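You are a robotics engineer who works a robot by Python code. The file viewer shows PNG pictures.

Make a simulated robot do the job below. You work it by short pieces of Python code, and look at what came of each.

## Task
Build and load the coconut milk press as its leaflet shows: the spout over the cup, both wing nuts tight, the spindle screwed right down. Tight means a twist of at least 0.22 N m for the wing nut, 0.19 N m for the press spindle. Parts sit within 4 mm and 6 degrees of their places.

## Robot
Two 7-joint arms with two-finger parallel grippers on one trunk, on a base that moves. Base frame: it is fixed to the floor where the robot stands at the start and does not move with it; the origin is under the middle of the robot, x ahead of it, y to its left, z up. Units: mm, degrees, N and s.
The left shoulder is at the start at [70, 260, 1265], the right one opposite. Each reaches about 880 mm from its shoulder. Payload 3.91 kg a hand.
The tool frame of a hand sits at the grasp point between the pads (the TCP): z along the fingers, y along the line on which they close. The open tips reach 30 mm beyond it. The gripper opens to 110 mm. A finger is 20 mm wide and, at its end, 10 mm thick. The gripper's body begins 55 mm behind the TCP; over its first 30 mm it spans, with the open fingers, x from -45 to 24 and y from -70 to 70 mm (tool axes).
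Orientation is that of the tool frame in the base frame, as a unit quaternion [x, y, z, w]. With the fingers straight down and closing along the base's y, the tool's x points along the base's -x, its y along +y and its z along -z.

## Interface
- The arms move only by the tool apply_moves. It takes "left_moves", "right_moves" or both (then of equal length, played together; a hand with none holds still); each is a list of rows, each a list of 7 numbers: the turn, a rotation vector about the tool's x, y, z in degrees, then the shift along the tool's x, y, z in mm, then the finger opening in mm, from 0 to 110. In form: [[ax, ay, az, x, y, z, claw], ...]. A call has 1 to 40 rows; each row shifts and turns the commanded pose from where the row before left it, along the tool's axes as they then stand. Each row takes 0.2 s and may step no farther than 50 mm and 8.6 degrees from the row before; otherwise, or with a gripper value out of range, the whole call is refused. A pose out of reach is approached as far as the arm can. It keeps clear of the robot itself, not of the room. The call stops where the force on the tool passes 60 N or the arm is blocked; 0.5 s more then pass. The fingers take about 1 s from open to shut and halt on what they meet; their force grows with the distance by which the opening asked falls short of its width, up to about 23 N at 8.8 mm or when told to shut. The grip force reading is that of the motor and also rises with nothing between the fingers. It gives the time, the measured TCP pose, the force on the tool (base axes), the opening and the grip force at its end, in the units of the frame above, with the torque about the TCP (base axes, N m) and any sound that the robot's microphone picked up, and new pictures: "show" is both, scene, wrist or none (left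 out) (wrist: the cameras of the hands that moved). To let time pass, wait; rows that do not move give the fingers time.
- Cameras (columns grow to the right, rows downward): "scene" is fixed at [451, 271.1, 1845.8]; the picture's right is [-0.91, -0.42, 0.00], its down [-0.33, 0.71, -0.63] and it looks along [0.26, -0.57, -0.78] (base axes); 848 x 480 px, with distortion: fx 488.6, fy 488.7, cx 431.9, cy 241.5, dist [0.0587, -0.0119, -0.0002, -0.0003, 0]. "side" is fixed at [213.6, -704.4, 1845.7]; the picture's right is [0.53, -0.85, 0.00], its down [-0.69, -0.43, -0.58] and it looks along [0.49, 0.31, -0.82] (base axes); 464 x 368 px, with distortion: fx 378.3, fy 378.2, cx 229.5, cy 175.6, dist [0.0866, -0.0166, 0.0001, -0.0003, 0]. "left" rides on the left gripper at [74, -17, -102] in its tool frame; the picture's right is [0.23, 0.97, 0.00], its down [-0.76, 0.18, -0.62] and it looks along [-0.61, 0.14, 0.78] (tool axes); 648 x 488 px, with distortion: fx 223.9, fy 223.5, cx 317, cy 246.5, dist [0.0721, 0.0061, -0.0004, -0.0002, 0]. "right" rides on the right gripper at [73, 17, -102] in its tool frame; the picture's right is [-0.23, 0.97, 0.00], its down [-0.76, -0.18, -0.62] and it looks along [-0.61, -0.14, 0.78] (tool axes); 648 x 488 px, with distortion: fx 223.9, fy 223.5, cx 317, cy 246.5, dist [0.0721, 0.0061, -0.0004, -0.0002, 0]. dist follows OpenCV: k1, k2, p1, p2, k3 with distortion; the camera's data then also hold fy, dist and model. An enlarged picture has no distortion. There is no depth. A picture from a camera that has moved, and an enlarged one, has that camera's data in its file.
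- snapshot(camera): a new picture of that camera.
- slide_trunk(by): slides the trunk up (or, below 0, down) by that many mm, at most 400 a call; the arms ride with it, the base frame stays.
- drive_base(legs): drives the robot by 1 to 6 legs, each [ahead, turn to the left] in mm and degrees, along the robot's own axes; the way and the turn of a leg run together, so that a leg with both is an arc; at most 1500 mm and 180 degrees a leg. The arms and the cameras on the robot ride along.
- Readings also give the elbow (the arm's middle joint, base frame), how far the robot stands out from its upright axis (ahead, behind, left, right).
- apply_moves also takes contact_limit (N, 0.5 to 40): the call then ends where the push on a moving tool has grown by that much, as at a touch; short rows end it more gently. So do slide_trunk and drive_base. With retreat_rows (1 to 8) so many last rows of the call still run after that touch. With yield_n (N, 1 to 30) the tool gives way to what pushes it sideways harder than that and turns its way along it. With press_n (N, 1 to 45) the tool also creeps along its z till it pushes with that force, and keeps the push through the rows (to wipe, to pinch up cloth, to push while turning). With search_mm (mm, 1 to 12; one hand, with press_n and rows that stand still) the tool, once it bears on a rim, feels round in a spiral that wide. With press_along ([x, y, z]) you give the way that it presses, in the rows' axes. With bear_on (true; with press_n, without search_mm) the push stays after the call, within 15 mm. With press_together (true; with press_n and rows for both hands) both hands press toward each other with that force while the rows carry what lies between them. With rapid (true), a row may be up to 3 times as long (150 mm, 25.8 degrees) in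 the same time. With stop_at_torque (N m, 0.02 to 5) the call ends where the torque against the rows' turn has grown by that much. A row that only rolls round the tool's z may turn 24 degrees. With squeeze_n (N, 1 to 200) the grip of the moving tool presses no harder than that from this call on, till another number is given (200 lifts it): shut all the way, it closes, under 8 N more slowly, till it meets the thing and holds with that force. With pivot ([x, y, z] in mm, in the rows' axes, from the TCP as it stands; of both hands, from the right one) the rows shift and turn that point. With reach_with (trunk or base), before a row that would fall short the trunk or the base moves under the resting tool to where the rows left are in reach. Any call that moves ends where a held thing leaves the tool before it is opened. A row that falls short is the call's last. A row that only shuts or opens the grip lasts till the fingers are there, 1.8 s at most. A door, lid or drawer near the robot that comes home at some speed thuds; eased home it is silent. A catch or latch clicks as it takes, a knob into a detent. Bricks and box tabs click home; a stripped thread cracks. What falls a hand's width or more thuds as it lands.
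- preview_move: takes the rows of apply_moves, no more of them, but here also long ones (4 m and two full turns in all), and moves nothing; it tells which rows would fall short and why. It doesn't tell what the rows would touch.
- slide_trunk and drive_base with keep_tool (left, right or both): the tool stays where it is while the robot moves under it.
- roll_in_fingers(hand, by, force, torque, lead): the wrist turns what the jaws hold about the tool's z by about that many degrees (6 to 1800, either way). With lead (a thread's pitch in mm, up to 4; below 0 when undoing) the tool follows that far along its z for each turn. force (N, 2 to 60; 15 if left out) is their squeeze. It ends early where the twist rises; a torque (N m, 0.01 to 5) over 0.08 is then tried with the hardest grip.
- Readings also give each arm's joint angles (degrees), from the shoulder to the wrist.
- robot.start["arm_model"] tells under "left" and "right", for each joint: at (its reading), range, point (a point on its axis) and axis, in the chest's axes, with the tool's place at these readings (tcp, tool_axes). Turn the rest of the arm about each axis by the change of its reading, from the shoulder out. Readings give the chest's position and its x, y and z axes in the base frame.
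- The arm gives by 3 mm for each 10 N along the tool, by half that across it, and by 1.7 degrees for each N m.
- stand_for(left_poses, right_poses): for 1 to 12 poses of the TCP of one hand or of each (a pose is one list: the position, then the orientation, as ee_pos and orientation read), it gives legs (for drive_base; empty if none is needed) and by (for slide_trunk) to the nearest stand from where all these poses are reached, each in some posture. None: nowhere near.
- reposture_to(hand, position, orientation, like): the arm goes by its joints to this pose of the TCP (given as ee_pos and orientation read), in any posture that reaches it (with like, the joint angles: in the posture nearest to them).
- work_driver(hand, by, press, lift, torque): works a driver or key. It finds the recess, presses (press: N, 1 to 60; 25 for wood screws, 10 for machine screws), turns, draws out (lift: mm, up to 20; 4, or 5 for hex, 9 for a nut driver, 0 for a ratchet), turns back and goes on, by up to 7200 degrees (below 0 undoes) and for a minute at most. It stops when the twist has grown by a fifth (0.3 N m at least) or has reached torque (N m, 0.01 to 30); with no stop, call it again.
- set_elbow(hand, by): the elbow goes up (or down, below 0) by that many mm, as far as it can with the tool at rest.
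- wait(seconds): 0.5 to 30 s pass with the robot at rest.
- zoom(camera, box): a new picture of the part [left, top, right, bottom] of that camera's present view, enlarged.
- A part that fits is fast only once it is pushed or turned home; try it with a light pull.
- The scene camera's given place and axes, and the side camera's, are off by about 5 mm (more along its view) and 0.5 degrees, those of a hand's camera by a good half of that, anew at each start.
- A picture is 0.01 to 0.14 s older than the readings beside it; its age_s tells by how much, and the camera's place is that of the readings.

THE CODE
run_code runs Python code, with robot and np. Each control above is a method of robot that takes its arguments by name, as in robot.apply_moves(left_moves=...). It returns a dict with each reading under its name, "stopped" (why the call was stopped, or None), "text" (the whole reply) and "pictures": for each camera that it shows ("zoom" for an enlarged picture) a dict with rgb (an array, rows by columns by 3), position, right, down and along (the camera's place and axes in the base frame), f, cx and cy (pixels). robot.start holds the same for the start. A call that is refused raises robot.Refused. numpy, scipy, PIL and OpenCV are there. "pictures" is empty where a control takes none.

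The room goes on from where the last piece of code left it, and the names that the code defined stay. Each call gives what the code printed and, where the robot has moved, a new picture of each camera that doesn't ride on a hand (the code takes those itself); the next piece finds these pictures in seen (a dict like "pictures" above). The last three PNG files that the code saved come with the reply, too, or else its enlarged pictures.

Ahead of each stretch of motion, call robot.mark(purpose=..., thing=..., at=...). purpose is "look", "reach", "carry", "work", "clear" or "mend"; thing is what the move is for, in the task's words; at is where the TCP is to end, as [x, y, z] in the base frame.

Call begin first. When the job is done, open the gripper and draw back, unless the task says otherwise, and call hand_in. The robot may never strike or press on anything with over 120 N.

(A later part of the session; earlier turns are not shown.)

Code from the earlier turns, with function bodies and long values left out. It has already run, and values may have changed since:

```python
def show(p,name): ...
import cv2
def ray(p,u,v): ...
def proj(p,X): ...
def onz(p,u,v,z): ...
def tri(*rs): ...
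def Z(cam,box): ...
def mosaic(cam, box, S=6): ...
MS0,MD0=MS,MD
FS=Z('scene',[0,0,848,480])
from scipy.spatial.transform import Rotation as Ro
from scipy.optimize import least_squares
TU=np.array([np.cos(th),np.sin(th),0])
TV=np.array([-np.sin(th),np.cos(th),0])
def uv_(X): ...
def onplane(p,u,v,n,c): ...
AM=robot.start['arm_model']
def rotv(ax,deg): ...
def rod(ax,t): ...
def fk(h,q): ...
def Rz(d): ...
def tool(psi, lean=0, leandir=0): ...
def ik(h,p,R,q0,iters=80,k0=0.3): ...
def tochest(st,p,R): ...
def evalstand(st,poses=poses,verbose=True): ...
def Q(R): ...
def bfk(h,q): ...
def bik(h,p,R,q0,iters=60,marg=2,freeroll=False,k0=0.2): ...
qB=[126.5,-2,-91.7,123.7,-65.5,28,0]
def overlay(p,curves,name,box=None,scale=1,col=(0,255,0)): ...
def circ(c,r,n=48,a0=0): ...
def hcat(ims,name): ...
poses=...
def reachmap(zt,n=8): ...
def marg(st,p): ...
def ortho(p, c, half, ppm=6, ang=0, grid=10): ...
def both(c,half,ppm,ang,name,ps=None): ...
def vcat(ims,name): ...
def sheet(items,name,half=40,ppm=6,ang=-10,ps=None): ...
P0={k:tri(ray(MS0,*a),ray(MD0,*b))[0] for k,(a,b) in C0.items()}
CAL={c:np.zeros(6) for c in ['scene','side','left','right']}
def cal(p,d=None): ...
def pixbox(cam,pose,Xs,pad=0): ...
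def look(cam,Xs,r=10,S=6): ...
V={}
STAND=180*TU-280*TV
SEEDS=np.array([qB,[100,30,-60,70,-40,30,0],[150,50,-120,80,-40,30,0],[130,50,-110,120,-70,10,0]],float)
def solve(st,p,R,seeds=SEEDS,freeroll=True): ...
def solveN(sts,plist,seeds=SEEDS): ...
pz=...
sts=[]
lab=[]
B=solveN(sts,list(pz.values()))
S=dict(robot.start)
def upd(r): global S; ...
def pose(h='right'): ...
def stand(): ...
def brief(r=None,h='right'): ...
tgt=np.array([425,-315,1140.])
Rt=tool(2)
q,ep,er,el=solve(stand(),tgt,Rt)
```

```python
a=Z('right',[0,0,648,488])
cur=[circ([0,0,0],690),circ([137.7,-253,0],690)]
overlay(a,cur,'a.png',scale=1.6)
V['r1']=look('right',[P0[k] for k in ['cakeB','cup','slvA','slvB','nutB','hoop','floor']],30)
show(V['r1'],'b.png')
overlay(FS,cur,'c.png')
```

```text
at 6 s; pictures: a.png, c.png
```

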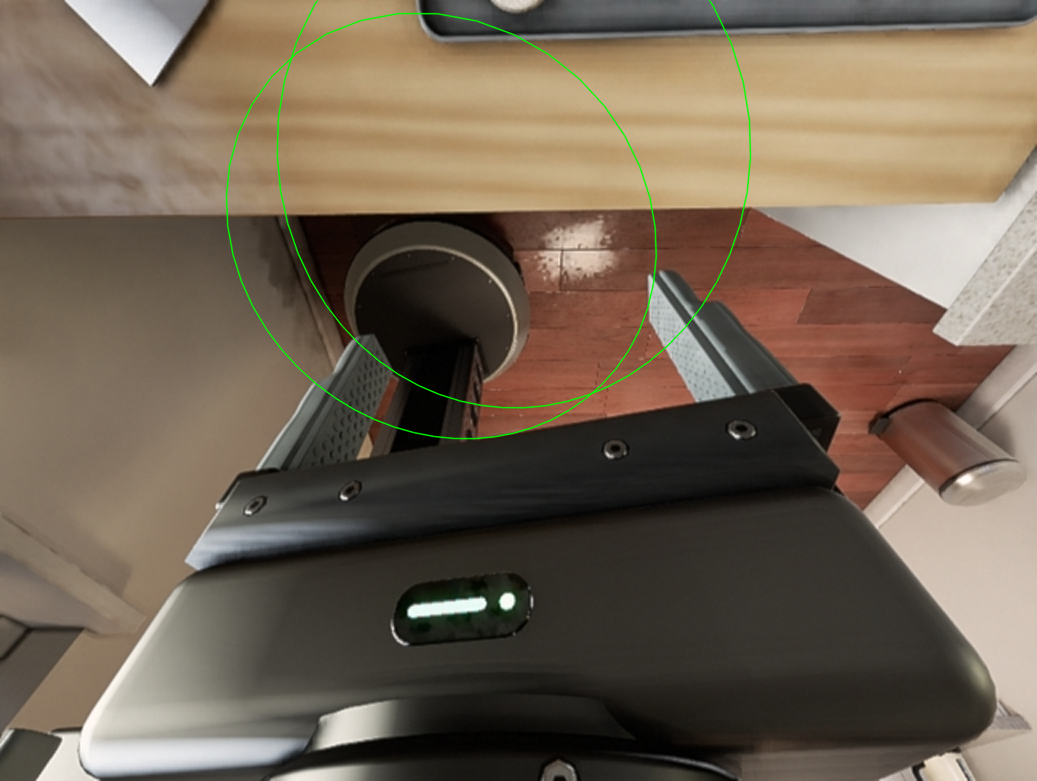

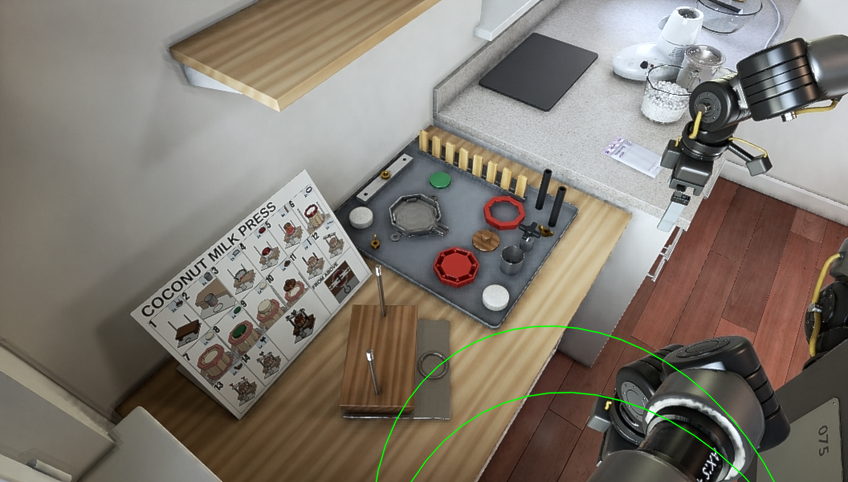

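```python
robot.mark(purpose='reach',thing='cup',at=[568,-453,925])
upd(robot.drive_base(legs=[[0,-62],[285,0],[0,84]]));brief();print(S['robot x, y, heading'],S['chest position'],S['chest axes'],S['stands out'],uv_(np.r_[S['robot x, y, heading'][:2],0]))
a=Z('right',[0,0,648,488]);show(a,'a.png')
```

```text
t 14.4 stopped: None | pos [ 631.3 -415.6 1139. ] psi 20.73 zaxis [0.0016, 0.0023, -1.0] | F [-0.2 -0.7  0.7] M [0.02 0.01 0.02] | open 110.1 grip 0.1 | q [ 118.   47. -118.  128.  -73.   11.  -14.] trunk 1346.7
[126.5, -252.2, 18.6] [128.4, -254.1, 1346.7] [[0.947, 0.3213, -0.0001], [-0.3213, 0.947, 0.0004], [0.0002, -0.0004, 1.0]] [526.0, 284.0, 323.0, 598.0] [ 168.77 -226.11    0.  ]
at 14 s; pictures: scene, side, a.png
```

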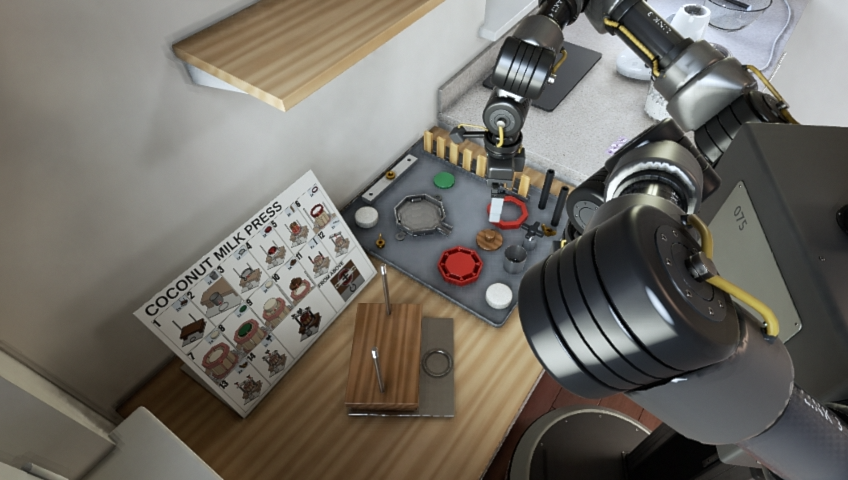

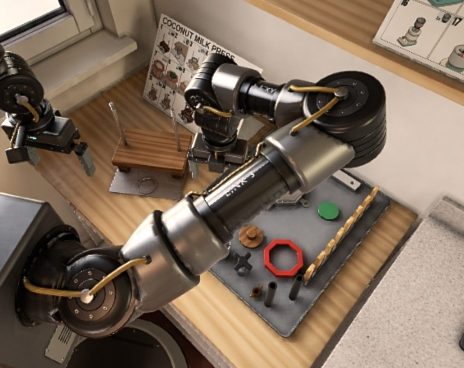

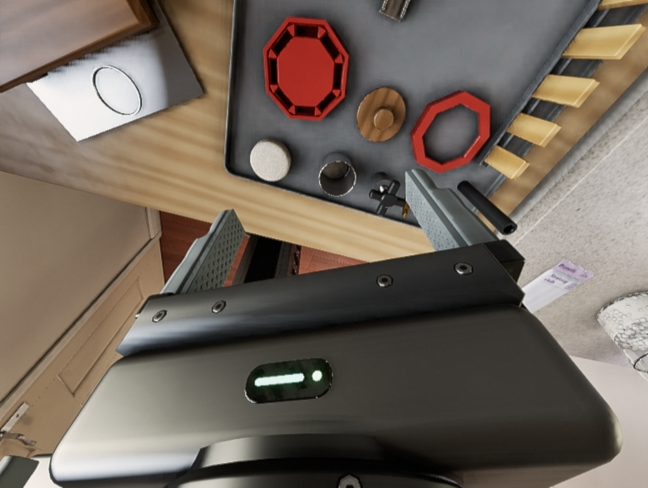

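```python
from scipy.optimize import minimize
V['s0']=MS0;V['d0']=MD0
V['r2']=look('right',[P0[k] for k in ['cakeB','cup','slvA','hoop','floor','st1']],50)
V['r2b']=look('right',[P0['ring'],P0['plate_c1'],P0['plate_c2'],P0['top_c2']],20)
def sh_circ(r,c=(0,0),n=None,a0=0,a1=360):
    n=n or max(16,int(r*4));t=np.radians(np.linspace(a0,a1,n,endpoint=False));N=np.c_[np.cos(t),np.sin(t)];return np.c_[N*r+c,N]
def sh_seg(a,b,trim=0.1):
    a=np.array(a,float);b=np.array(b,float);L=np.linalg.norm(b-a);n=max(4,int(L/1.2));s=np.linspace(trim,1-trim,n)[:,None];d=(b-a)/L
    return np.c_[a+s*(b-a),np.tile([d[1],-d[0]],(n,1))]
def sh_oct(ap,sides=range(8),frac=1.0):
    o=[];h=ap*np.tan(np.pi/8)*frac
    for k in sides:
        t=k*np.pi/4;n=np.array([np.cos(t),np.sin(t)]);e=np.array([-n[1],n[0]]);o.append(sh_seg(ap*n-h*e,ap*n+h*e))
    return np.vstack(o)
def sh_rect(a,b,c=(0,0)):
    q=np.array([(a,-b),(a,b),(-a,b),(-a,-b),(a,-b)],float)+c;return np.vstack([sh_seg(q[i],q[i+1]) for i in range(4)])
def fit2d(p,c,shape,yaw=0,rng=4,yrng=0,scale=False,sig=0.25,disp=360):
    # fits a flat outline at the height c[2]; gives centre, yaw, scale, score, picture
    c=np.array(c,float);half=np.abs(np.linalg.norm(shape[:,:2],axis=1)).max()+rng+3;ppm=8 if half>25 else 14
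    im=ortho(p,c,half,ppm,90,grid=0);n=im.shape[0]
    g=np.sqrt(im.astype(np.float32)+8)
    def grads(s):
        gg=cv2.GaussianBlur(g,(0,0),s*ppm);return cv2.Sobel(gg,cv2.CV_32F,1,0,ksize=3),-cv2.Sobel(gg,cv2.CV_32F,0,1,ksize=3)
    def pts(x):
        t=np.radians(x[2]);R=np.array([[np.cos(t),-np.sin(t)],[np.sin(t),np.cos(t)]])
        return shape[:,:2]@R.T*x[3]+x[:2],shape[:,2:]@R.T
    def score(x,G):
        P,N=pts(x);u=(n/2-0.5+P[:,0]*ppm).astype(np.float32)[None];v=(n/2-0.5-P[:,1]*ppm).astype(np.float32)[None]
        gx=cv2.remap(G[0],u,v,cv2.INTER_LINEAR)[0];gy=cv2.remap(G[1],u,v,cv2.INTER_LINEAR)[0]
        d=np.linalg.norm(gx*N[:,:1]+gy*N[:,1:],axis=1);return np.mean(np.sqrt(d+0.05))
    G1=grads(sig*1.4);G2=grads(sig);st=0.4 if rng<=5 else 0.6
    cand=[np.array([dx,dy,yaw+da,1.]) for dx in np.arange(-rng,rng+.01,st) for dy in np.arange(-rng,rng+.01,st) for da in (np.linspace(-yrng,yrng,5) if yrng else [0])]
    x=max(cand,key=lambda x:score(x,G1));L=half-rng-3
    free=[0,1]+([2] if yrng else [])+([3] if scale else []);sc=np.array([1,1,57.3/L,1/L])[free]
    def f(y):
        xx=x.copy();xx[free]+=y*sc;return -score(xx,G2)
    r=minimize(f,np.zeros(len(free)),method='Nelder-Mead',options=dict(initial_simplex=np.vstack([np.zeros(len(free)),np.eye(len(free))*0.25]),xatol=0.01,fatol=1e-5))
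    x[free]+=r.x*sc;P,N=pts(x)
    k=disp/n;o=np.ascontiguousarray(cv2.resize(im,(disp,disp),interpolation=cv2.INTER_AREA))
    for a in P[::2]: cv2.circle(o,(int(((n/2+a[0]*ppm)*k-0.5)*16),int(((n/2-a[1]*ppm)*k-0.5)*16)),10,(0,255,255),-1,cv2.LINE_AA,4)
    return c+[x[0],x[1],0],x[2],x[3],-r.fun,o
SH={'floor':(np.vstack([sh_oct(51.25),sh_oct(34.25),sh_oct(47.2)]),4,2),'hoop':(np.vstack([sh_oct(50.75),sh_oct(39.5)]),-14.5,2),
'cup':(np.vstack([sh_circ(27),sh_circ(25.9)]),0,0),'knob':(sh_circ(12.6),0,0),'slvA':(np.vstack([sh_circ(10),sh_circ(6.6)]),0,0),'slvB':(np.vstack([sh_circ(10),sh_circ(6.6)]),0,0),
'nutA':(np.vstack([sh_circ(10.5),sh_circ(5.2)]),0,0),'nutB':(np.vstack([sh_circ(10.5),sh_circ(5.2)]),0,0),'green':(sh_circ(29.8),0,0),
'ring':(np.vstack([sh_circ(29),sh_circ(26.6)]),0,0),'earL':(np.vstack([sh_circ(12),sh_circ(5.8)]),0,0),'earR':(np.vstack([sh_circ(12),sh_circ(5.8)]),0,0),
'bar_nut':(np.vstack([sh_circ(13),sh_circ(7.6)]),0,0),'bar_hL':(sh_circ(5.8),0,0),'bar_hR':(sh_circ(5.8),0,0),'rodL_top':(sh_circ(4),0,0),'rodR_top':(sh_circ(4),0,0)}
PT=dict(P0);OBS={}
def tiles(ims,name,cols=6):
    rows=[]
    for i in range(0,len(ims),cols):
        H=max(j.shape[0] for j in ims[i:i+cols]);rows.append(np.hstack([np.pad(j,((0,H-j.shape[0]),(0,3),(0,0))) for j in ims[i:i+cols]]))
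    vcat(rows,name)
def observe(items,name='a.png',rng=4,cols=6,disp=280):
    ims=[]
    for vk,ks in items:
        p=cal(V[vk])
        for k in ks:
            s,yw,yr=SH[k];X,y,sc,scr,o=fit2d(p,PT[k],s,yw,rng,yr,scale=False,disp=disp)
            OBS[vk,k]=proj(p,X);cv2.putText(o,vk+' '+k,(3,14),0,0.5,(255,255,0),1);ims.append(o)
            print(vk,k,(X-PT[k])[:2],'yaw %.2f'%y if yr else '',end='; ')
    tiles(ims,name,cols)
observe([('s0',list(SH))],'a.png');observe([('d0',list(SH))],'b.png')
observe([('r0a',['hoop','cup','knob','slvA','slvB','nutB']),('r0b',['rodL_top']),('r2',['floor','hoop','cup','knob','slvA']),('r2b',['ring'])],'c.png',rng=9)
```

```text
s0 floor [ 1.5  -0.46] yaw 4.00; s0 hoop [1.49 0.31] yaw -14.43; s0 cup [ 1.23 -0.46] ; s0 knob [0.96 0.3 ] ; s0 slvA [1.16 0.31] ; s0 slvB [1.38 0.34] ; s0 nutA [ 1.77 -1.04] ; s0 nutB [ 1.09 -0.44] ; s0 green [ 1.25 -0.35] ; s0 ring [1.22 0.03] ; s0 earL [ 1.5  -0.69] ; s0 earR [ 1.51 -0.48] ; s0 bar_nut [ 1.55 -0.51] ; s0 bar_hL [ 1.57 -0.93] ; s0 bar_hR [ 1.66 -0.96] ; s0 rodL_top [ 1.45 -0.03] ; s0 rodR_top [ 2.06 -1.36] ; d0 floor [-1.39  1.14] yaw 3.95; d0 hoop [-1.35  1.48] yaw -14.54; d0 cup [-1.7  -0.12] ; d0 knob [-2.31  0.32] ; d0 slvA [-1.65  0.05] ; d0 slvB [-1.45 -0.02] ; d0 nutA [-2.06 -0.25] ; d0 nutB [-1.63  0.19] ; d0 green [-2.38  0.2 ] ; d0 ring [-1.99 -0.15] ; d0 earL [-2.29 -0.21] ; d0 earR [-2.03  0.12] ; d0 bar_nut [-2.43 -0.13] ; d0 bar_hL [-2.36  0.13] ; d0 bar_hR [-2.33  0.37] ; d0 rodL_top [-0.51  1.38] ; d0 rodR_top [-1.02  0.44] ; r0a hoop [-7.27  7.49] yaw -14.45; r0a cup [-6.73  0.75] ; r0a knob [-9.81  2.67] ; r0a slvA [-8.8   9.22] ; r0a slvB [-7.33  7.39] ; r0a nutB [-5.21  4.52] ; r0b rodL_top [-8.08 -1.89] ; r2 floor [-1.95  3.9 ] yaw 4.26; r2 hoop [5.92 1.1 ] yaw -14.15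; r2 cup [2.1  6.04] ; r2 knob [-1.37  8.46] ; r2 slvA [-6.73  7.04] ; r2b ring [-1.57 -0.11] ;
at 14 s; pictures: a.png, b.png, c.png
```

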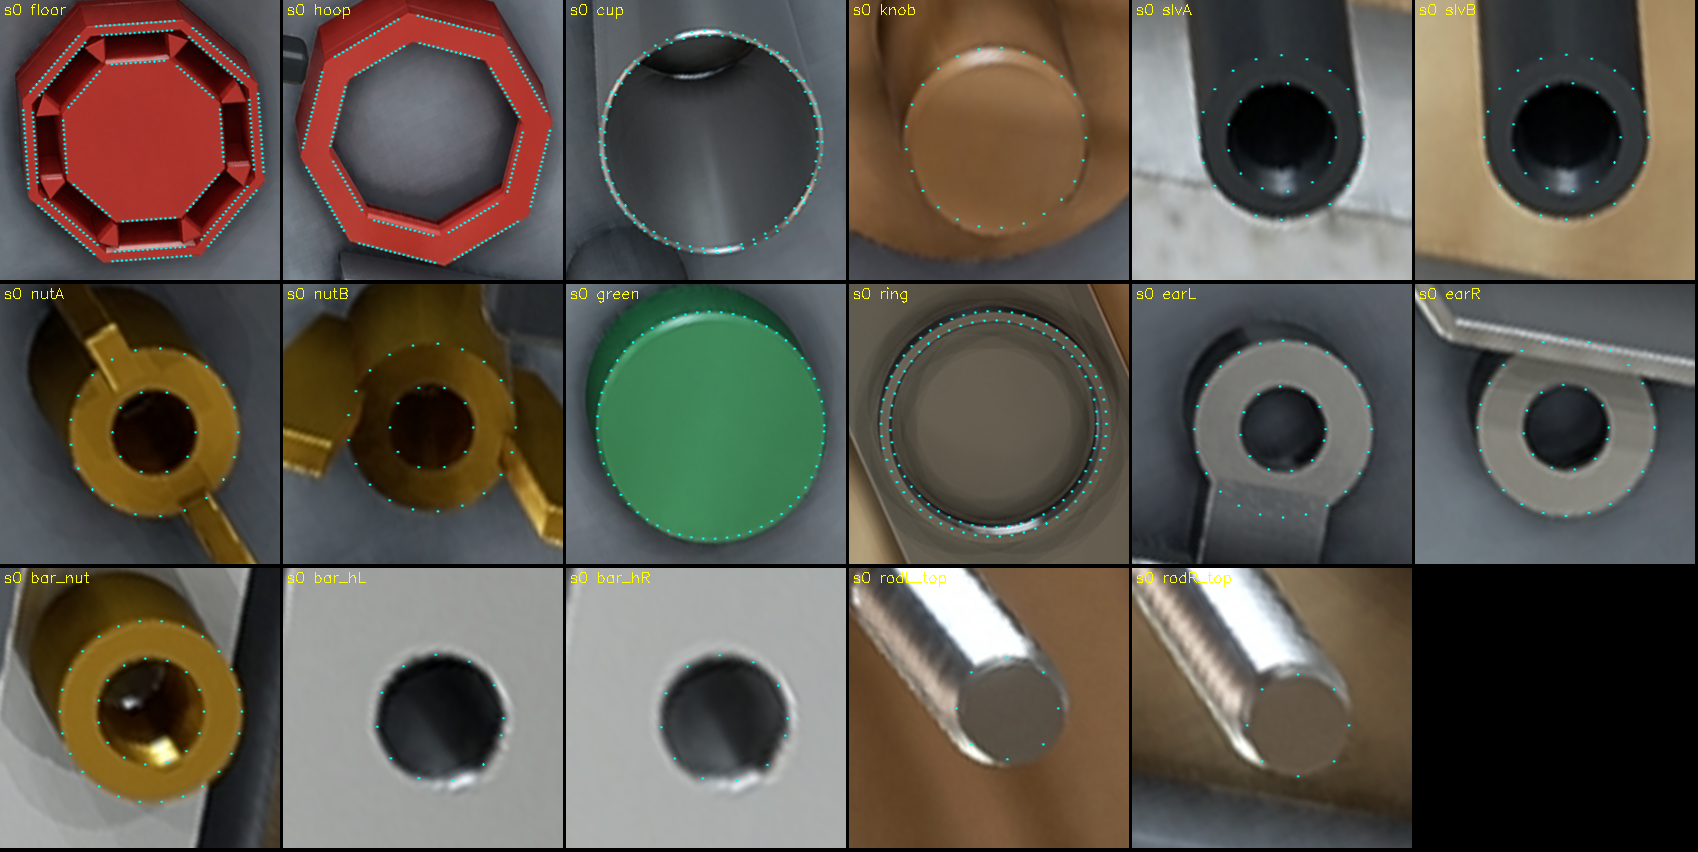

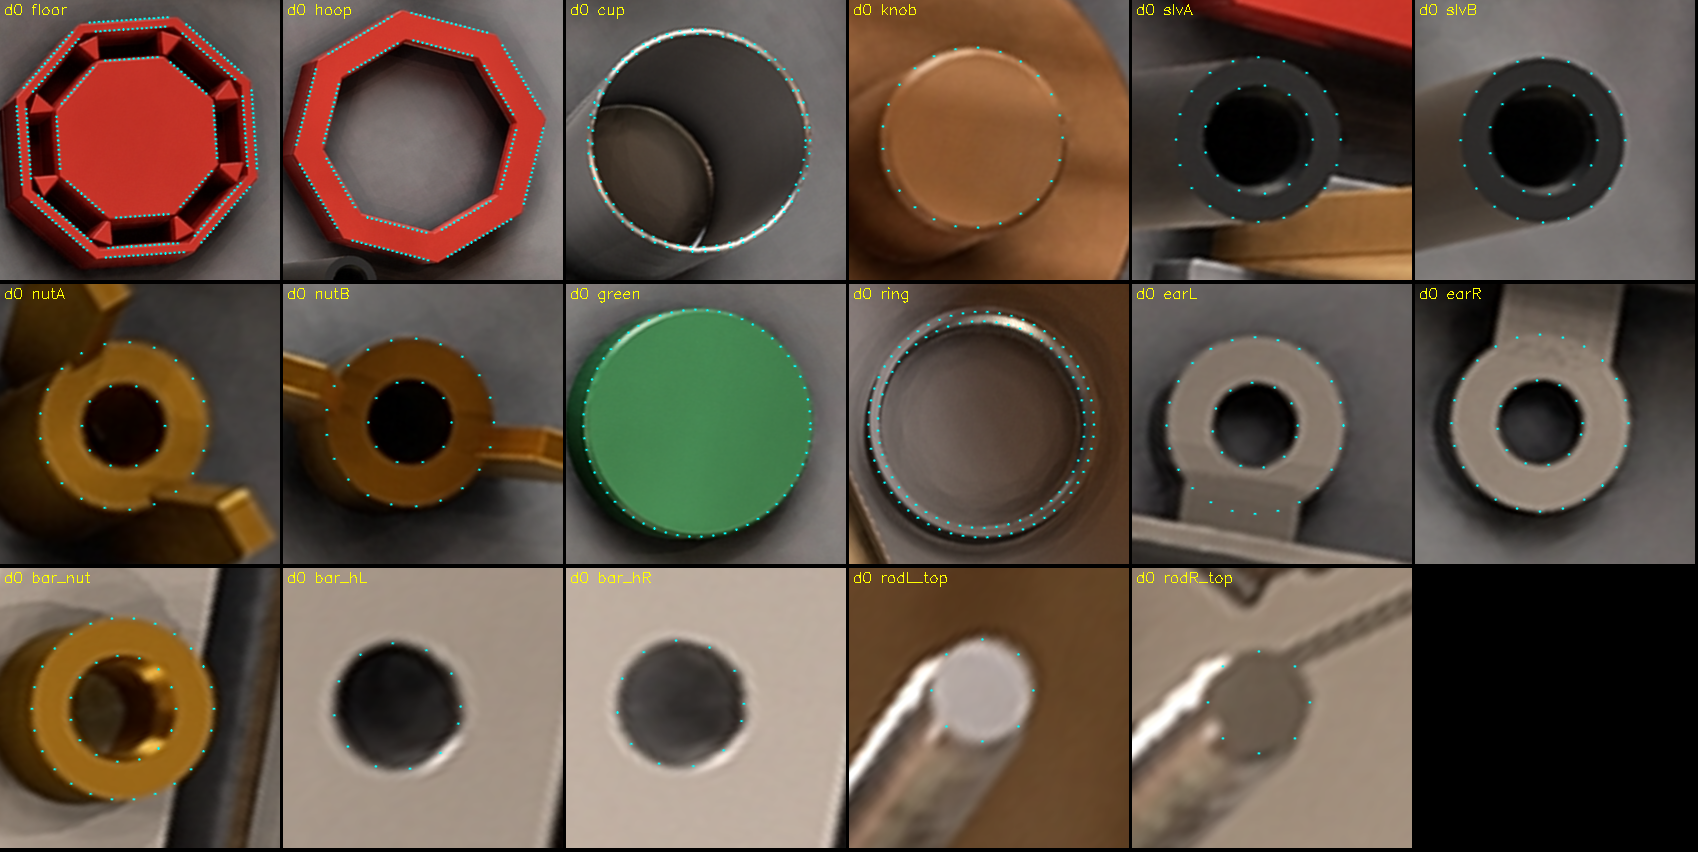

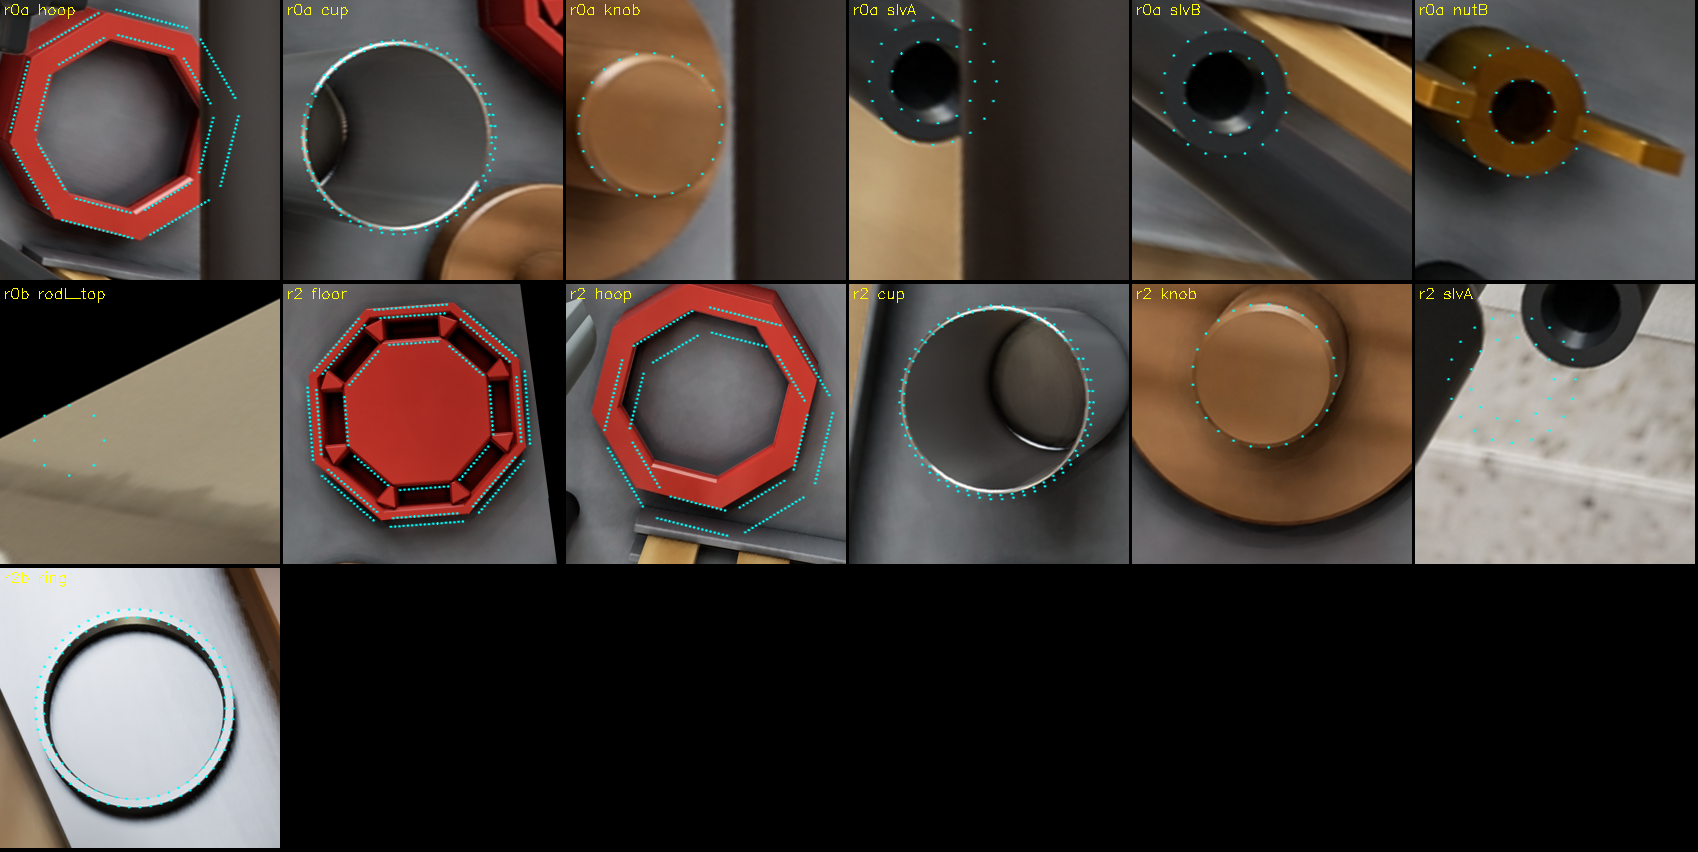

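```python
for k in [('r0a','slvA'),('r0b','rodL_top'),('r2','hoop'),('r2','slvA')]: OBS.pop(k,None)
SAMEZ=[('bar_hL','bar_hR'),('earL','earR'),('nutA','nutB'),('slvA','slvB'),('rodL_top','rodR_top')]
VP={};VG={};EXTRA=[]
def grp(vk): return VG.get(vk,vk[:-1] if vk[-1].isalpha() else vk)
def BA(verbose=True,sp=0.3,sr=0.05):
    cams=['scene','side','right'];cnt={}
    for (vk,k) in OBS: cnt.setdefault(k,set()).add(grp(vk))
    ks=[k for k in cnt if len(cnt[k])>1];gs=sorted({grp(vk) for vk,k in OBS if V[vk]['cam']=='right'})
    vks=sorted({vk for vk,k in OBS})
    def unpack(x):
        C={c:x[6*i:6*i+6] for i,c in enumerate(cams)};o=18
        G={g:x[o+6*i:o+6*i+6] for i,g in enumerate(gs)};o+=6*len(gs)
        return C,G,{k:x[o+3*i:o+3*i+3] for i,k in enumerate(ks)}
    keys=[(vk,k) for (vk,k) in OBS if k in ks]
    byv={vk:[k for v,k in keys if v==vk] for vk in vks};byv={a:b for a,b in byv.items() if b}
    meta={vk:{a:V[vk][a] for a in ('position','right','down','along','f','cx','cy','cam')} for vk in byv}
    def res(x,det=False):
        C,G,P=unpack(x);r=[];D={}
        for vk,kk in byv.items():
            cam=meta[vk]['cam'];p=cal(meta[vk],C[cam]+(G[grp(vk)] if cam=='right' else 0))
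            X=np.array([P[k] for k in kk]);d=(X-p['position'])@p['along']
            e=(proj(p,X)-np.array([OBS[vk,k] for k in kk]))*d[:,None]/p['f'];r.append(e.ravel()/0.2)
            if det: D.update({(vk,k):a for k,a in zip(kk,e)})
        if det: return D
        for c in cams: r.append(C[c]/([4,4,6,.5,.5,.5] if c!='right' else [2.5,2.5,3,.3,.3,.3])*0.5)
        for g in gs: r.append(G[g]/([sp]*3+[sr]*3))
        r.append([(P[a][2]-P[b][2])/0.15 for a,b in SAMEZ if a in P and b in P])
        for f in EXTRA: r.append(np.atleast_1d(f(C,P)))
        return np.concatenate(r)
    x0=np.concatenate([CAL[c] for c in cams]+[VP.get(g,np.zeros(6)) for g in gs]+[PT[k] for k in ks])
    s=least_squares(res,x0,loss='soft_l1',f_scale=2.0,x_scale='jac');C,G,P=unpack(s.x)
    cov=np.linalg.inv(s.jac.T@s.jac);sd=unpack(np.sqrt(np.diag(cov)))
    CAL.update({c:C[c].copy() for c in cams});VP.update(G);PT.update({k:P[k].copy() for k in ks})
    D=res(s.x,True)
    for c in cams: print(c,C[c],'+-',sd[0][c])
    print('rms',np.sqrt(np.mean([a@a for a in D.values()])),'big:',{k:np.round(a,1).tolist() for k,a in D.items() if np.linalg.norm(a)>0.55})
    print('views',{g:np.round(G[g],2).tolist() for g in gs})
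    if verbose:
        for k in ks: print(k,P[k],'+-',sd[2][k],len(cnt[k]))
BA(False)
observe([('r0a',['hoop','cup','knob','slvA','slvB','nutB']),('r2',['floor','hoop','cup','knob','slvA']),('r2b',['ring'])],'a.png',rng=4);print()
BA()
```

```text
scene [-0.75  1.46  8.46 -0.2   0.09 -0.08] +- [4.78 4.01 7.85 0.1  0.23 0.28]
side [ 2.8   3.95  9.8   0.17 -0.25  0.09] +- [2.88 3.09 6.37 0.09 0.22 0.29]
right [ 0.7   1.62 -5.19 -0.1   0.17  0.12] +- [1.74 3.62 3.83 0.13 0.24 0.28]
rms 0.28973960427549905 big: {('r0a', 'hoop'): [-1.0, -0.1], ('r2', 'floor'): [-1.3, 0.1]}
views {'r0': [0.0, 0.02, -0.03, 0.0, -0.02, -0.02], 'r2': [-0.0, -0.02, 0.02, -0.0, 0.03, 0.02]}
r0a hoop [-0.05  0.03] yaw -14.38; r0a cup [-0.48  0.47] ; r0a knob [-0.49 -0.02] ; r0a slvA [0.05 0.13] ; r0a slvB [-0.05  0.25] ; r0a nutB [-0.21  0.24] ; r2 floor [-0.6   1.02] yaw 4.09; r2 hoop [-0.33  0.47] yaw -14.40; r2 cup [-0.25  1.  ] ; r2 knob [-0.25  0.83] ; r2 slvA [-0.77  0.83] ; r2b ring [ 0.79 -3.45] ; 
scene [-2.65  9.78 -1.29  0.01  0.02 -0.17] +- [4.69 4.08 6.71 0.09 0.23 0.28]
side [-1.25  1.95  3.31  0.04 -0.06 -0.13] +- [2.72 3.05 5.58 0.08 0.22 0.29]
right [ 2.03 -0.53 -6.49 -0.04  0.02 -0.08] +- [1.55 3.52 3.8  0.1  0.22 0.28]
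rms 0.12333876962818414 big: {}
views {'r0': [-0.0, -0.05, 0.05, -0.01, 0.01, 0.03], 'r2': [0.01, 0.05, -0.07, 0.01, -0.01, -0.03]}
floor [ 685.97 -390.25  872.77] +- [1.51 1.45 5.86] 3
hoop [ 640.91 -606.72  873.01] +- [1.49 1.39 5.87] 4
cup [ 568.61 -449.55  907.43] +- [0.72 0.69 5.73] 4
knob [ 650.77 -499.98  884.7 ] +- [1.26 1.13 5.82] 4
slvA [ 564.56 -673.87  986.29] +- [1.49 1.53 5.47] 4
slvB [ 515.71 -629.56  986.28] +- [1.12 1.17 5.47] 3
nutA [ 897.99 -370.14  866.5 ] +- [2.92 2.7  5.89] 2
nutB [ 522.45 -590.67  866.55] +- [0.93 0.95 5.89] 3
green [ 845.7  -650.08  863.17] +- [2.82 2.54 5.95] 2
ring [ 630.66 -137.22  857.72] +- [2.22 2.52 5.9 ] 3
earL [ 865.15 -414.43  858.32] +- [2.67 2.44 5.94] 2
earR [ 835.54 -583.81  858.35] +- [2.6  2.31 5.94] 2
bar_nut [ 984.93 -588.15  880.67] +- [3.59 3.18 5.88] 2
bar_hL [1000.96 -503.71  872.31] +- [3.6  3.21 5.91] 2
bar_hR [ 968.64 -672.47  872.32] +- [3.64 3.26 5.92] 2
rodL_top [ 692.46  -15.17 1094.23] +- [3.04 3.44 5.12] 2
rodR_top [ 762.84 -172.28 1094.29] +- [2.57 2.76 5.12] 2
at 14 s; pictures: a.png
```

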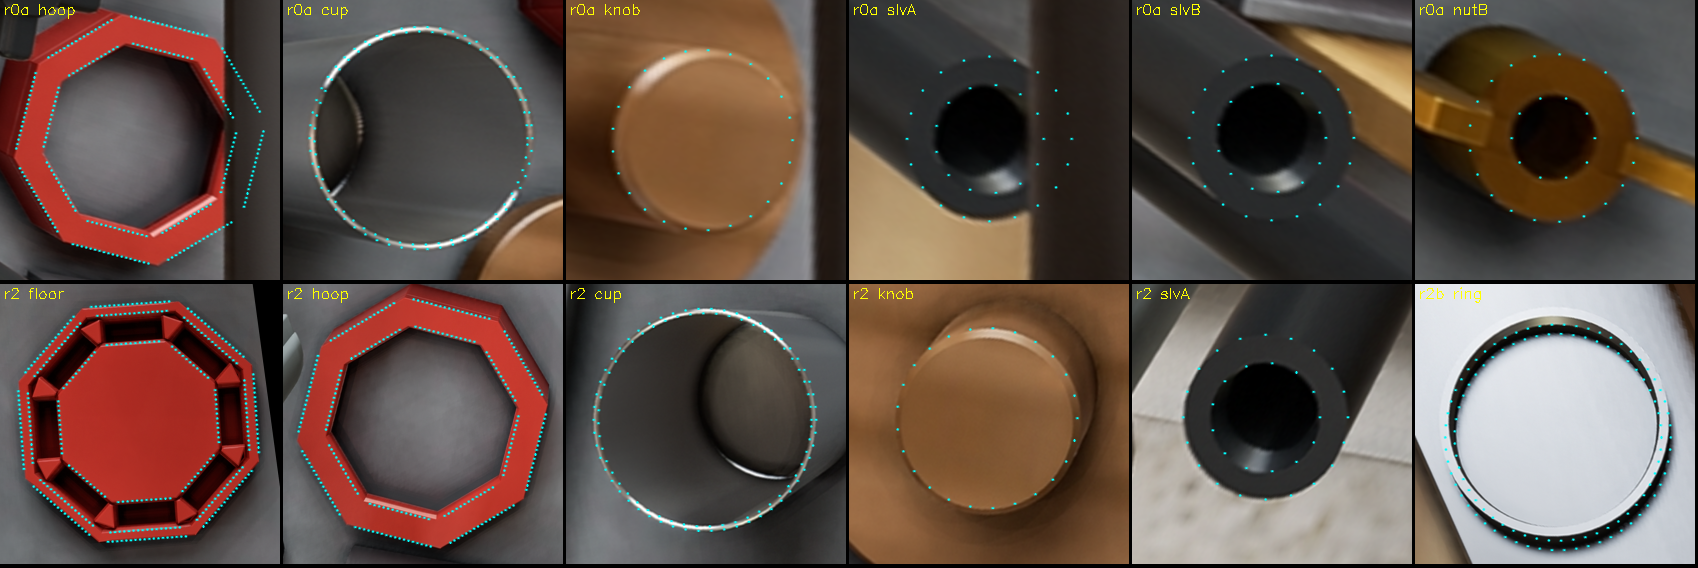

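```python
OBS.pop(('r2b','ring'));BA(False)
tp,tR=pose()
def T(x,ps=None):
    p_,R_=ps or pose();return np.asarray(x,float)@R_.T+p_
def fingers(op,ps=None):
    cur=[]
    for s in (1,-1):
        y0=s*op/2;y1=y0+s*10
        cur+=[T([[10,y0,-30],[10,y0,30],[-10,y0,30],[-10,y0,-30]],ps),T([[10,y0,30],[10,y1,30],[-10,y1,30],[-10,y0,30]],ps),T([[10,y1,30],[10,y1,10]],ps),T([[-10,y1,30],[-10,y1,10]],ps)]
    return cur
V['r2f']=look('right',T([[0,60,5]]),32);V['r2g']=look('right',T([[0,-60,5]]),32)
V['s2']=look('scene',T([[0,0,-30]]),85)
POSE={'r2':pose()}
cur=fingers(110.1)
hcat([overlay(V['r2f'],cur,None,scale=1),overlay(V['r2g'],cur,None,scale=1)],'a.png')
overlay(cal(V['s2']),cur,'b.png',scale=1.6)
print(V['r2f']['rgb'].shape,V['r2g']['rgb'].shape)
```

```text
scene [-1.95  6.71  2.25 -0.04  0.06 -0.1 ] +- [4.66 4.13 6.87 0.09 0.23 0.28]
side [-0.29  2.84  5.46  0.12 -0.12 -0.04] +- [2.71 3.04 5.67 0.09 0.22 0.29]
right [ 0.94  0.26 -6.33 -0.14  0.16  0.07] +- [1.61 3.48 3.78 0.1  0.23 0.28]
rms 0.08973495655912318 big: {}
views {'r0': [-0.0, -0.01, 0.01, 0.0, 0.0, 0.01], 'r2': [0.01, 0.01, -0.02, -0.0, -0.0, -0.01]}
(648, 701, 3) (533, 668, 3)
at 14 s; pictures: a.png, b.png
```

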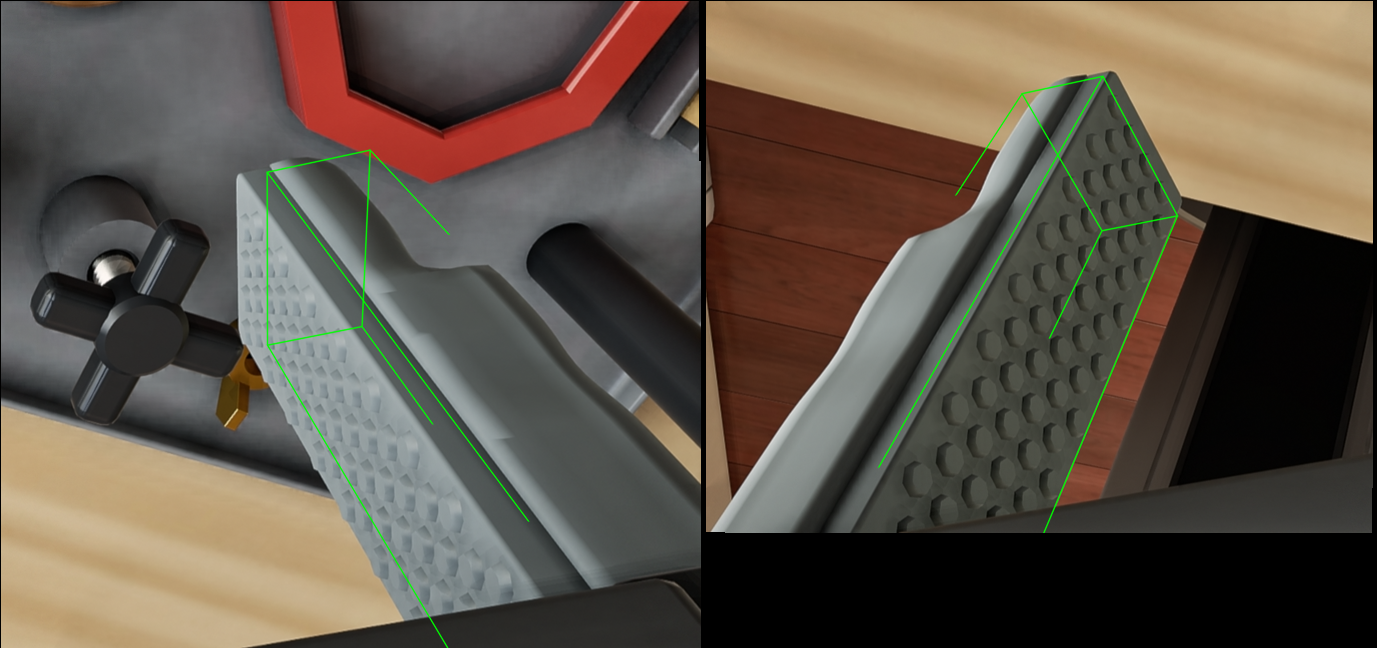

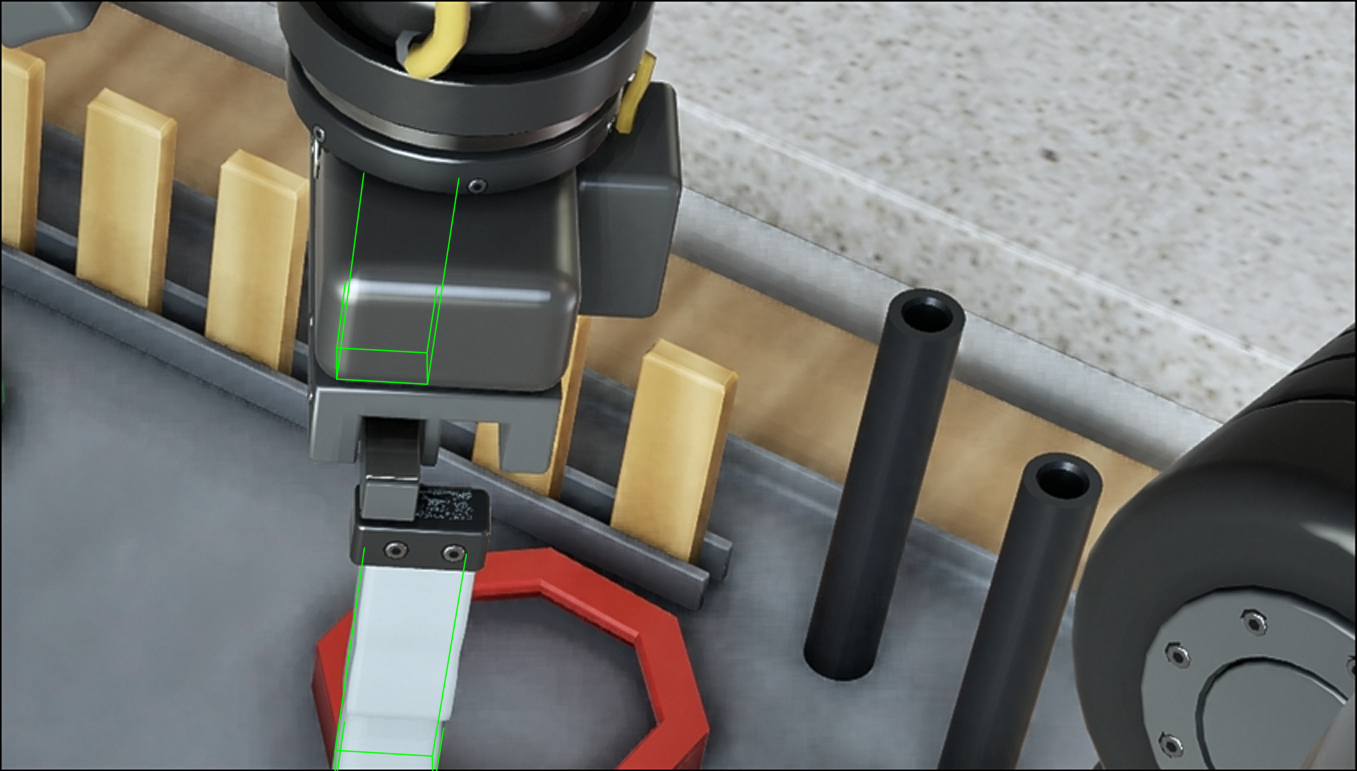

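```python
hcat([overlay(cal(V['r2f']),cur,None,box=[200,120,480,400],scale=3),overlay(cal(V['r2g']),cur,None,box=[280,30,560,310],scale=3)],'a.png')
V['s2']=look('scene',T([[0,60,15]]),40)
overlay(cal(V['s2']),cur,'b.png',scale=2.5)
print(V['r2f']['f'],V['r2g']['f'])
```

```text
1355.75 1347.0
at 14 s; pictures: a.png
```

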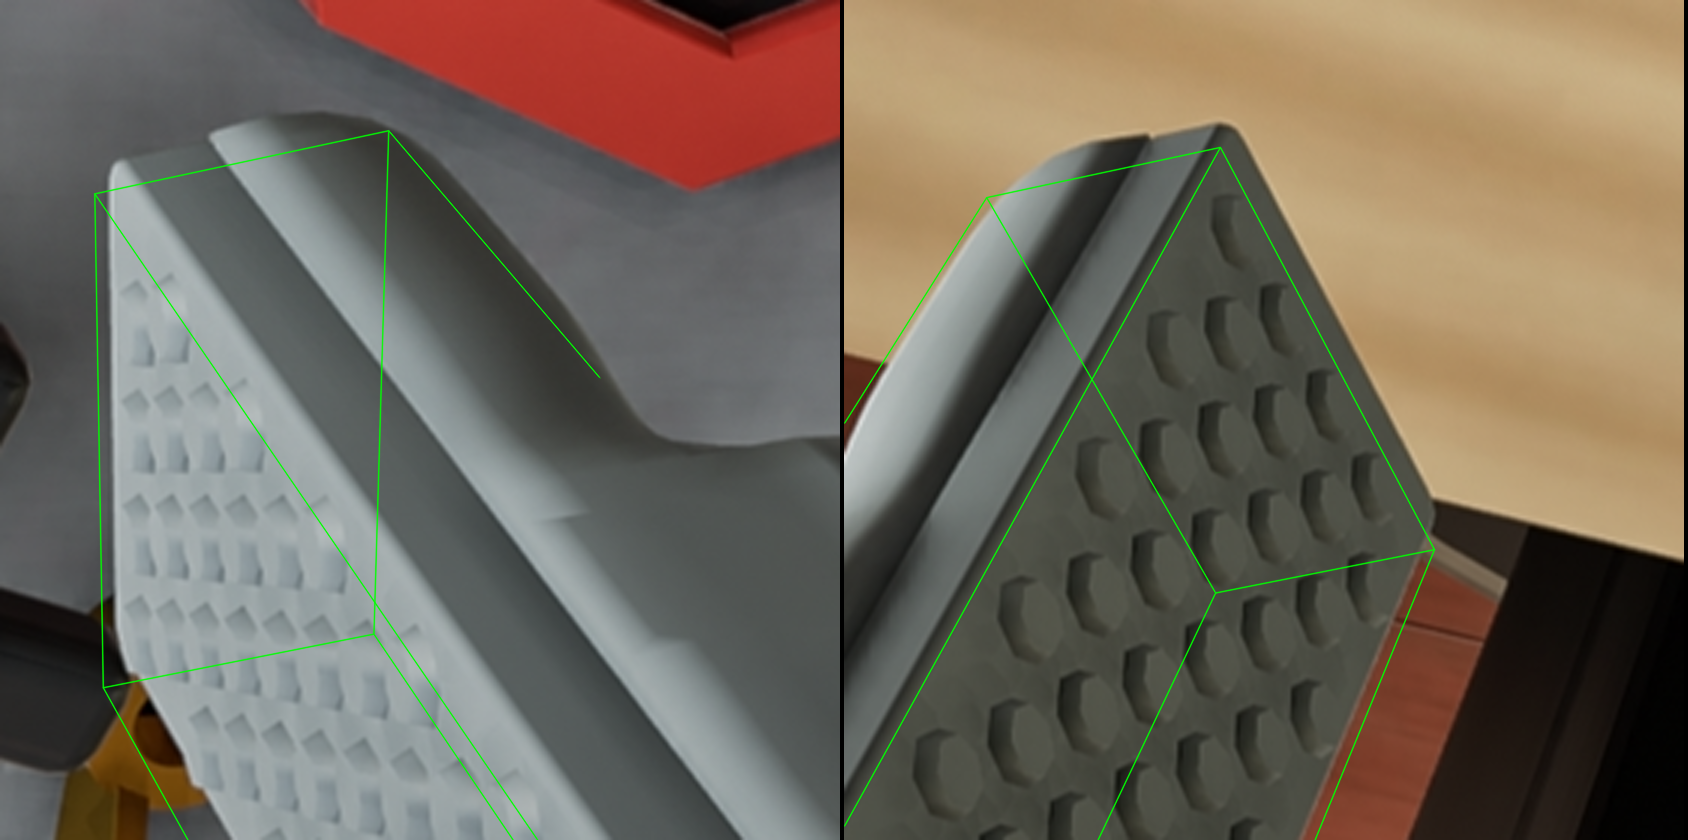

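```python
def meta(p): return {a:p[a] for a in ('position','right','down','along','f','cx','cy','cam')}
def known(p,X,uv,sig):
    m_=meta(p);X=np.array(X,float);uv=np.array(uv,float)
    def f(C,P):
        q=cal(m_,C[m_['cam']]);d=(X-q['position'])@q['along'];return ((proj(q,X)-uv)*d[:,None]/q['f']).ravel()/sig
    return f
cv_=lambda u,v,x0,y0,s:((u+.5)/s-.5+x0,(v+.5)/s-.5+y0)
EXTRA[:]=[known(V['r2f'],T([[10,55,30],[-10,55,30]]),[cv_(112,160,200,120,3),cv_(116,652,200,120,3)],0.4),
 known(V['r2g'],T([[10,-55,30],[-10,-55,30]]),[cv_(1228-844,118,280,30,3),cv_(1441-844,518,280,30,3)],0.4)]
BA(False)
observe([('r0a',['hoop','cup','slvA','slvB','nutB']),('r2',['floor','hoop','cup','slvA'])],'c.png',rng=2);OBS.pop(('r0a','knob'));print()
observe([('r2b',['ring'])],'a.png',rng=1.2,disp=500);print()
BA()
overlay(cal(V['s2']),cur,'b.png',scale=2.5)
def rows_to(wps,start=None,op0=None,step=40,astep=7.5,ease=True):
    # wps: list of (pos,R,opening); straight legs, corners rounded by the arm's lag; gives rows
    p0,R0=start or CMD;op=S['right_opening'] if op0 is None else op0;rows=[];p,R=np.array(p0,float),R0
    for j,w in enumerate(wps):
        p1,R1,o1=np.array(w[0],float),w[1],w[2];stp=w[3] if len(w)>3 else step
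        rv=Ro.from_matrix(R.T@R1).as_rotvec();L=np.linalg.norm(p1-p);A=np.degrees(np.linalg.norm(rv))
        n=max(1,int(np.ceil(max(L/stp,A/astep)-1e-6)));ss=np.arange(1,n+1)/n
        if ease and n>2 and j==len(wps)-1: ss=np.r_[ss[:-1],1-0.3/n,1]
        pa,Ra=p,R
        for s in ss:
            pn=pa+(p1-pa)*s;Rn=Ra@Ro.from_rotvec(rv*s).as_matrix()
            rows.append([float(x) for x in np.r_[np.degrees(Ro.from_matrix(R.T@Rn).as_rotvec()),R.T@(pn-p),o1]]);p,R=pn,Rn
    return rows
CMD=pose()
cupT=np.r_[PT['cup'][:2],PT['cup'][2]+8]
rows=rows_to([(cupT+[0,0,70],tool(24),72),(cupT,tool(24),72)])
print(robot.preview_move(right_moves=rows)['text'])
```

```text
scene [ 0.12  5.89  5.13 -0.05  0.02 -0.17] +- [2.54 2.08 2.4  0.09 0.13 0.13]
side [ 0.07  2.74  7.86  0.13 -0.17 -0.1 ] +- [1.83 1.6  1.88 0.08 0.12 0.14]
right [ 0.24  1.48 -5.95 -0.12  0.26  0.02] +- [0.37 0.34 0.56 0.1  0.09 0.14]
rms 0.09142920081774279 big: {}
views {'r0': [0.03, -0.04, 0.01, 0.01, 0.0, 0.0], 'r2': [0.04, 0.02, -0.05, -0.0, 0.0, -0.01]}
r0a hoop [0.1  0.01] yaw -14.33; r0a cup [ 0.11 -0.  ] ; r0a slvA [ 0.17 -0.18] ; r0a slvB [ 0.12 -0.18] ; r0a nutB [ 0.06 -0.05] ; r2 floor [ 0.   -0.01] yaw 4.13; r2 hoop [0.03 0.02] yaw -14.26; r2 cup [0.12 0.08] ; r2 slvA [-0.05  0.12] ; 
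r2b ring [ 0.29 -0.75] ; 
scene [ 0.28  6.57  3.64 -0.04 -0.01 -0.2 ] +- [2.32 1.88 2.42 0.09 0.11 0.12]
side [-0.16  2.47  6.86  0.11 -0.17 -0.13] +- [1.82 1.56 1.95 0.08 0.11 0.12]
right [ 0.36  1.64 -5.94 -0.06  0.24 -0.03] +- [0.35 0.34 0.56 0.09 0.08 0.12]
rms 0.076518438969372 big: {}
views {'r0': [0.04, -0.08, 0.04, 0.01, 0.0, 0.01], 'r2': [0.06, 0.05, -0.09, -0.01, 0.01, -0.02]}
floor [ 684.09 -390.43  877.8 ] +- [0.57 0.58 1.06] 3
hoop [ 639.6  -605.25  877.69] +- [0.62 0.63 1.15] 4
cup [ 567.82 -449.44  911.91] +- [0.4  0.39 0.96] 4
knob [ 649.32 -499.16  889.7 ] +- [0.51 0.52 1.04] 3
slvA [ 563.81 -672.07  989.99] +- [0.68 0.63 0.83] 4
slvB [ 515.38 -628.25  990.  ] +- [0.6  0.55 0.83] 3
nutA [ 894.51 -370.17  871.54] +- [1.06 1.03 1.1 ] 2
nutB [ 521.99 -589.35  871.56] +- [0.52 0.51 1.09] 3
green [ 842.75 -647.98  868.06] +- [1.07 1.04 1.27] 2
ring [ 628.93 -139.19  863.47] +- [0.87 0.92 1.04] 3
earL [ 861.92 -414.13  863.43] +- [0.98 0.95 1.18] 2
earR [ 832.59 -582.21  863.44] +- [0.96 0.95 1.19] 2
bar_nut [ 980.84 -586.41  885.5 ] +- [1.33 1.27 1.26] 2
bar_hL [ 996.73 -502.62  877.23] +- [1.33 1.26 1.27] 2
bar_hR [ 964.67 -670.05  877.22] +- [1.36 1.32 1.28] 2
rodL_top [ 690.34  -18.3  1097.88] +- [1.22 1.21 0.82] 2
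rodR_top [ 760.26 -174.22 1097.89] +- [1.   1.   0.82] 2
every row is in reach
at 14 s; pictures: scene, side, c.png, a.png
```

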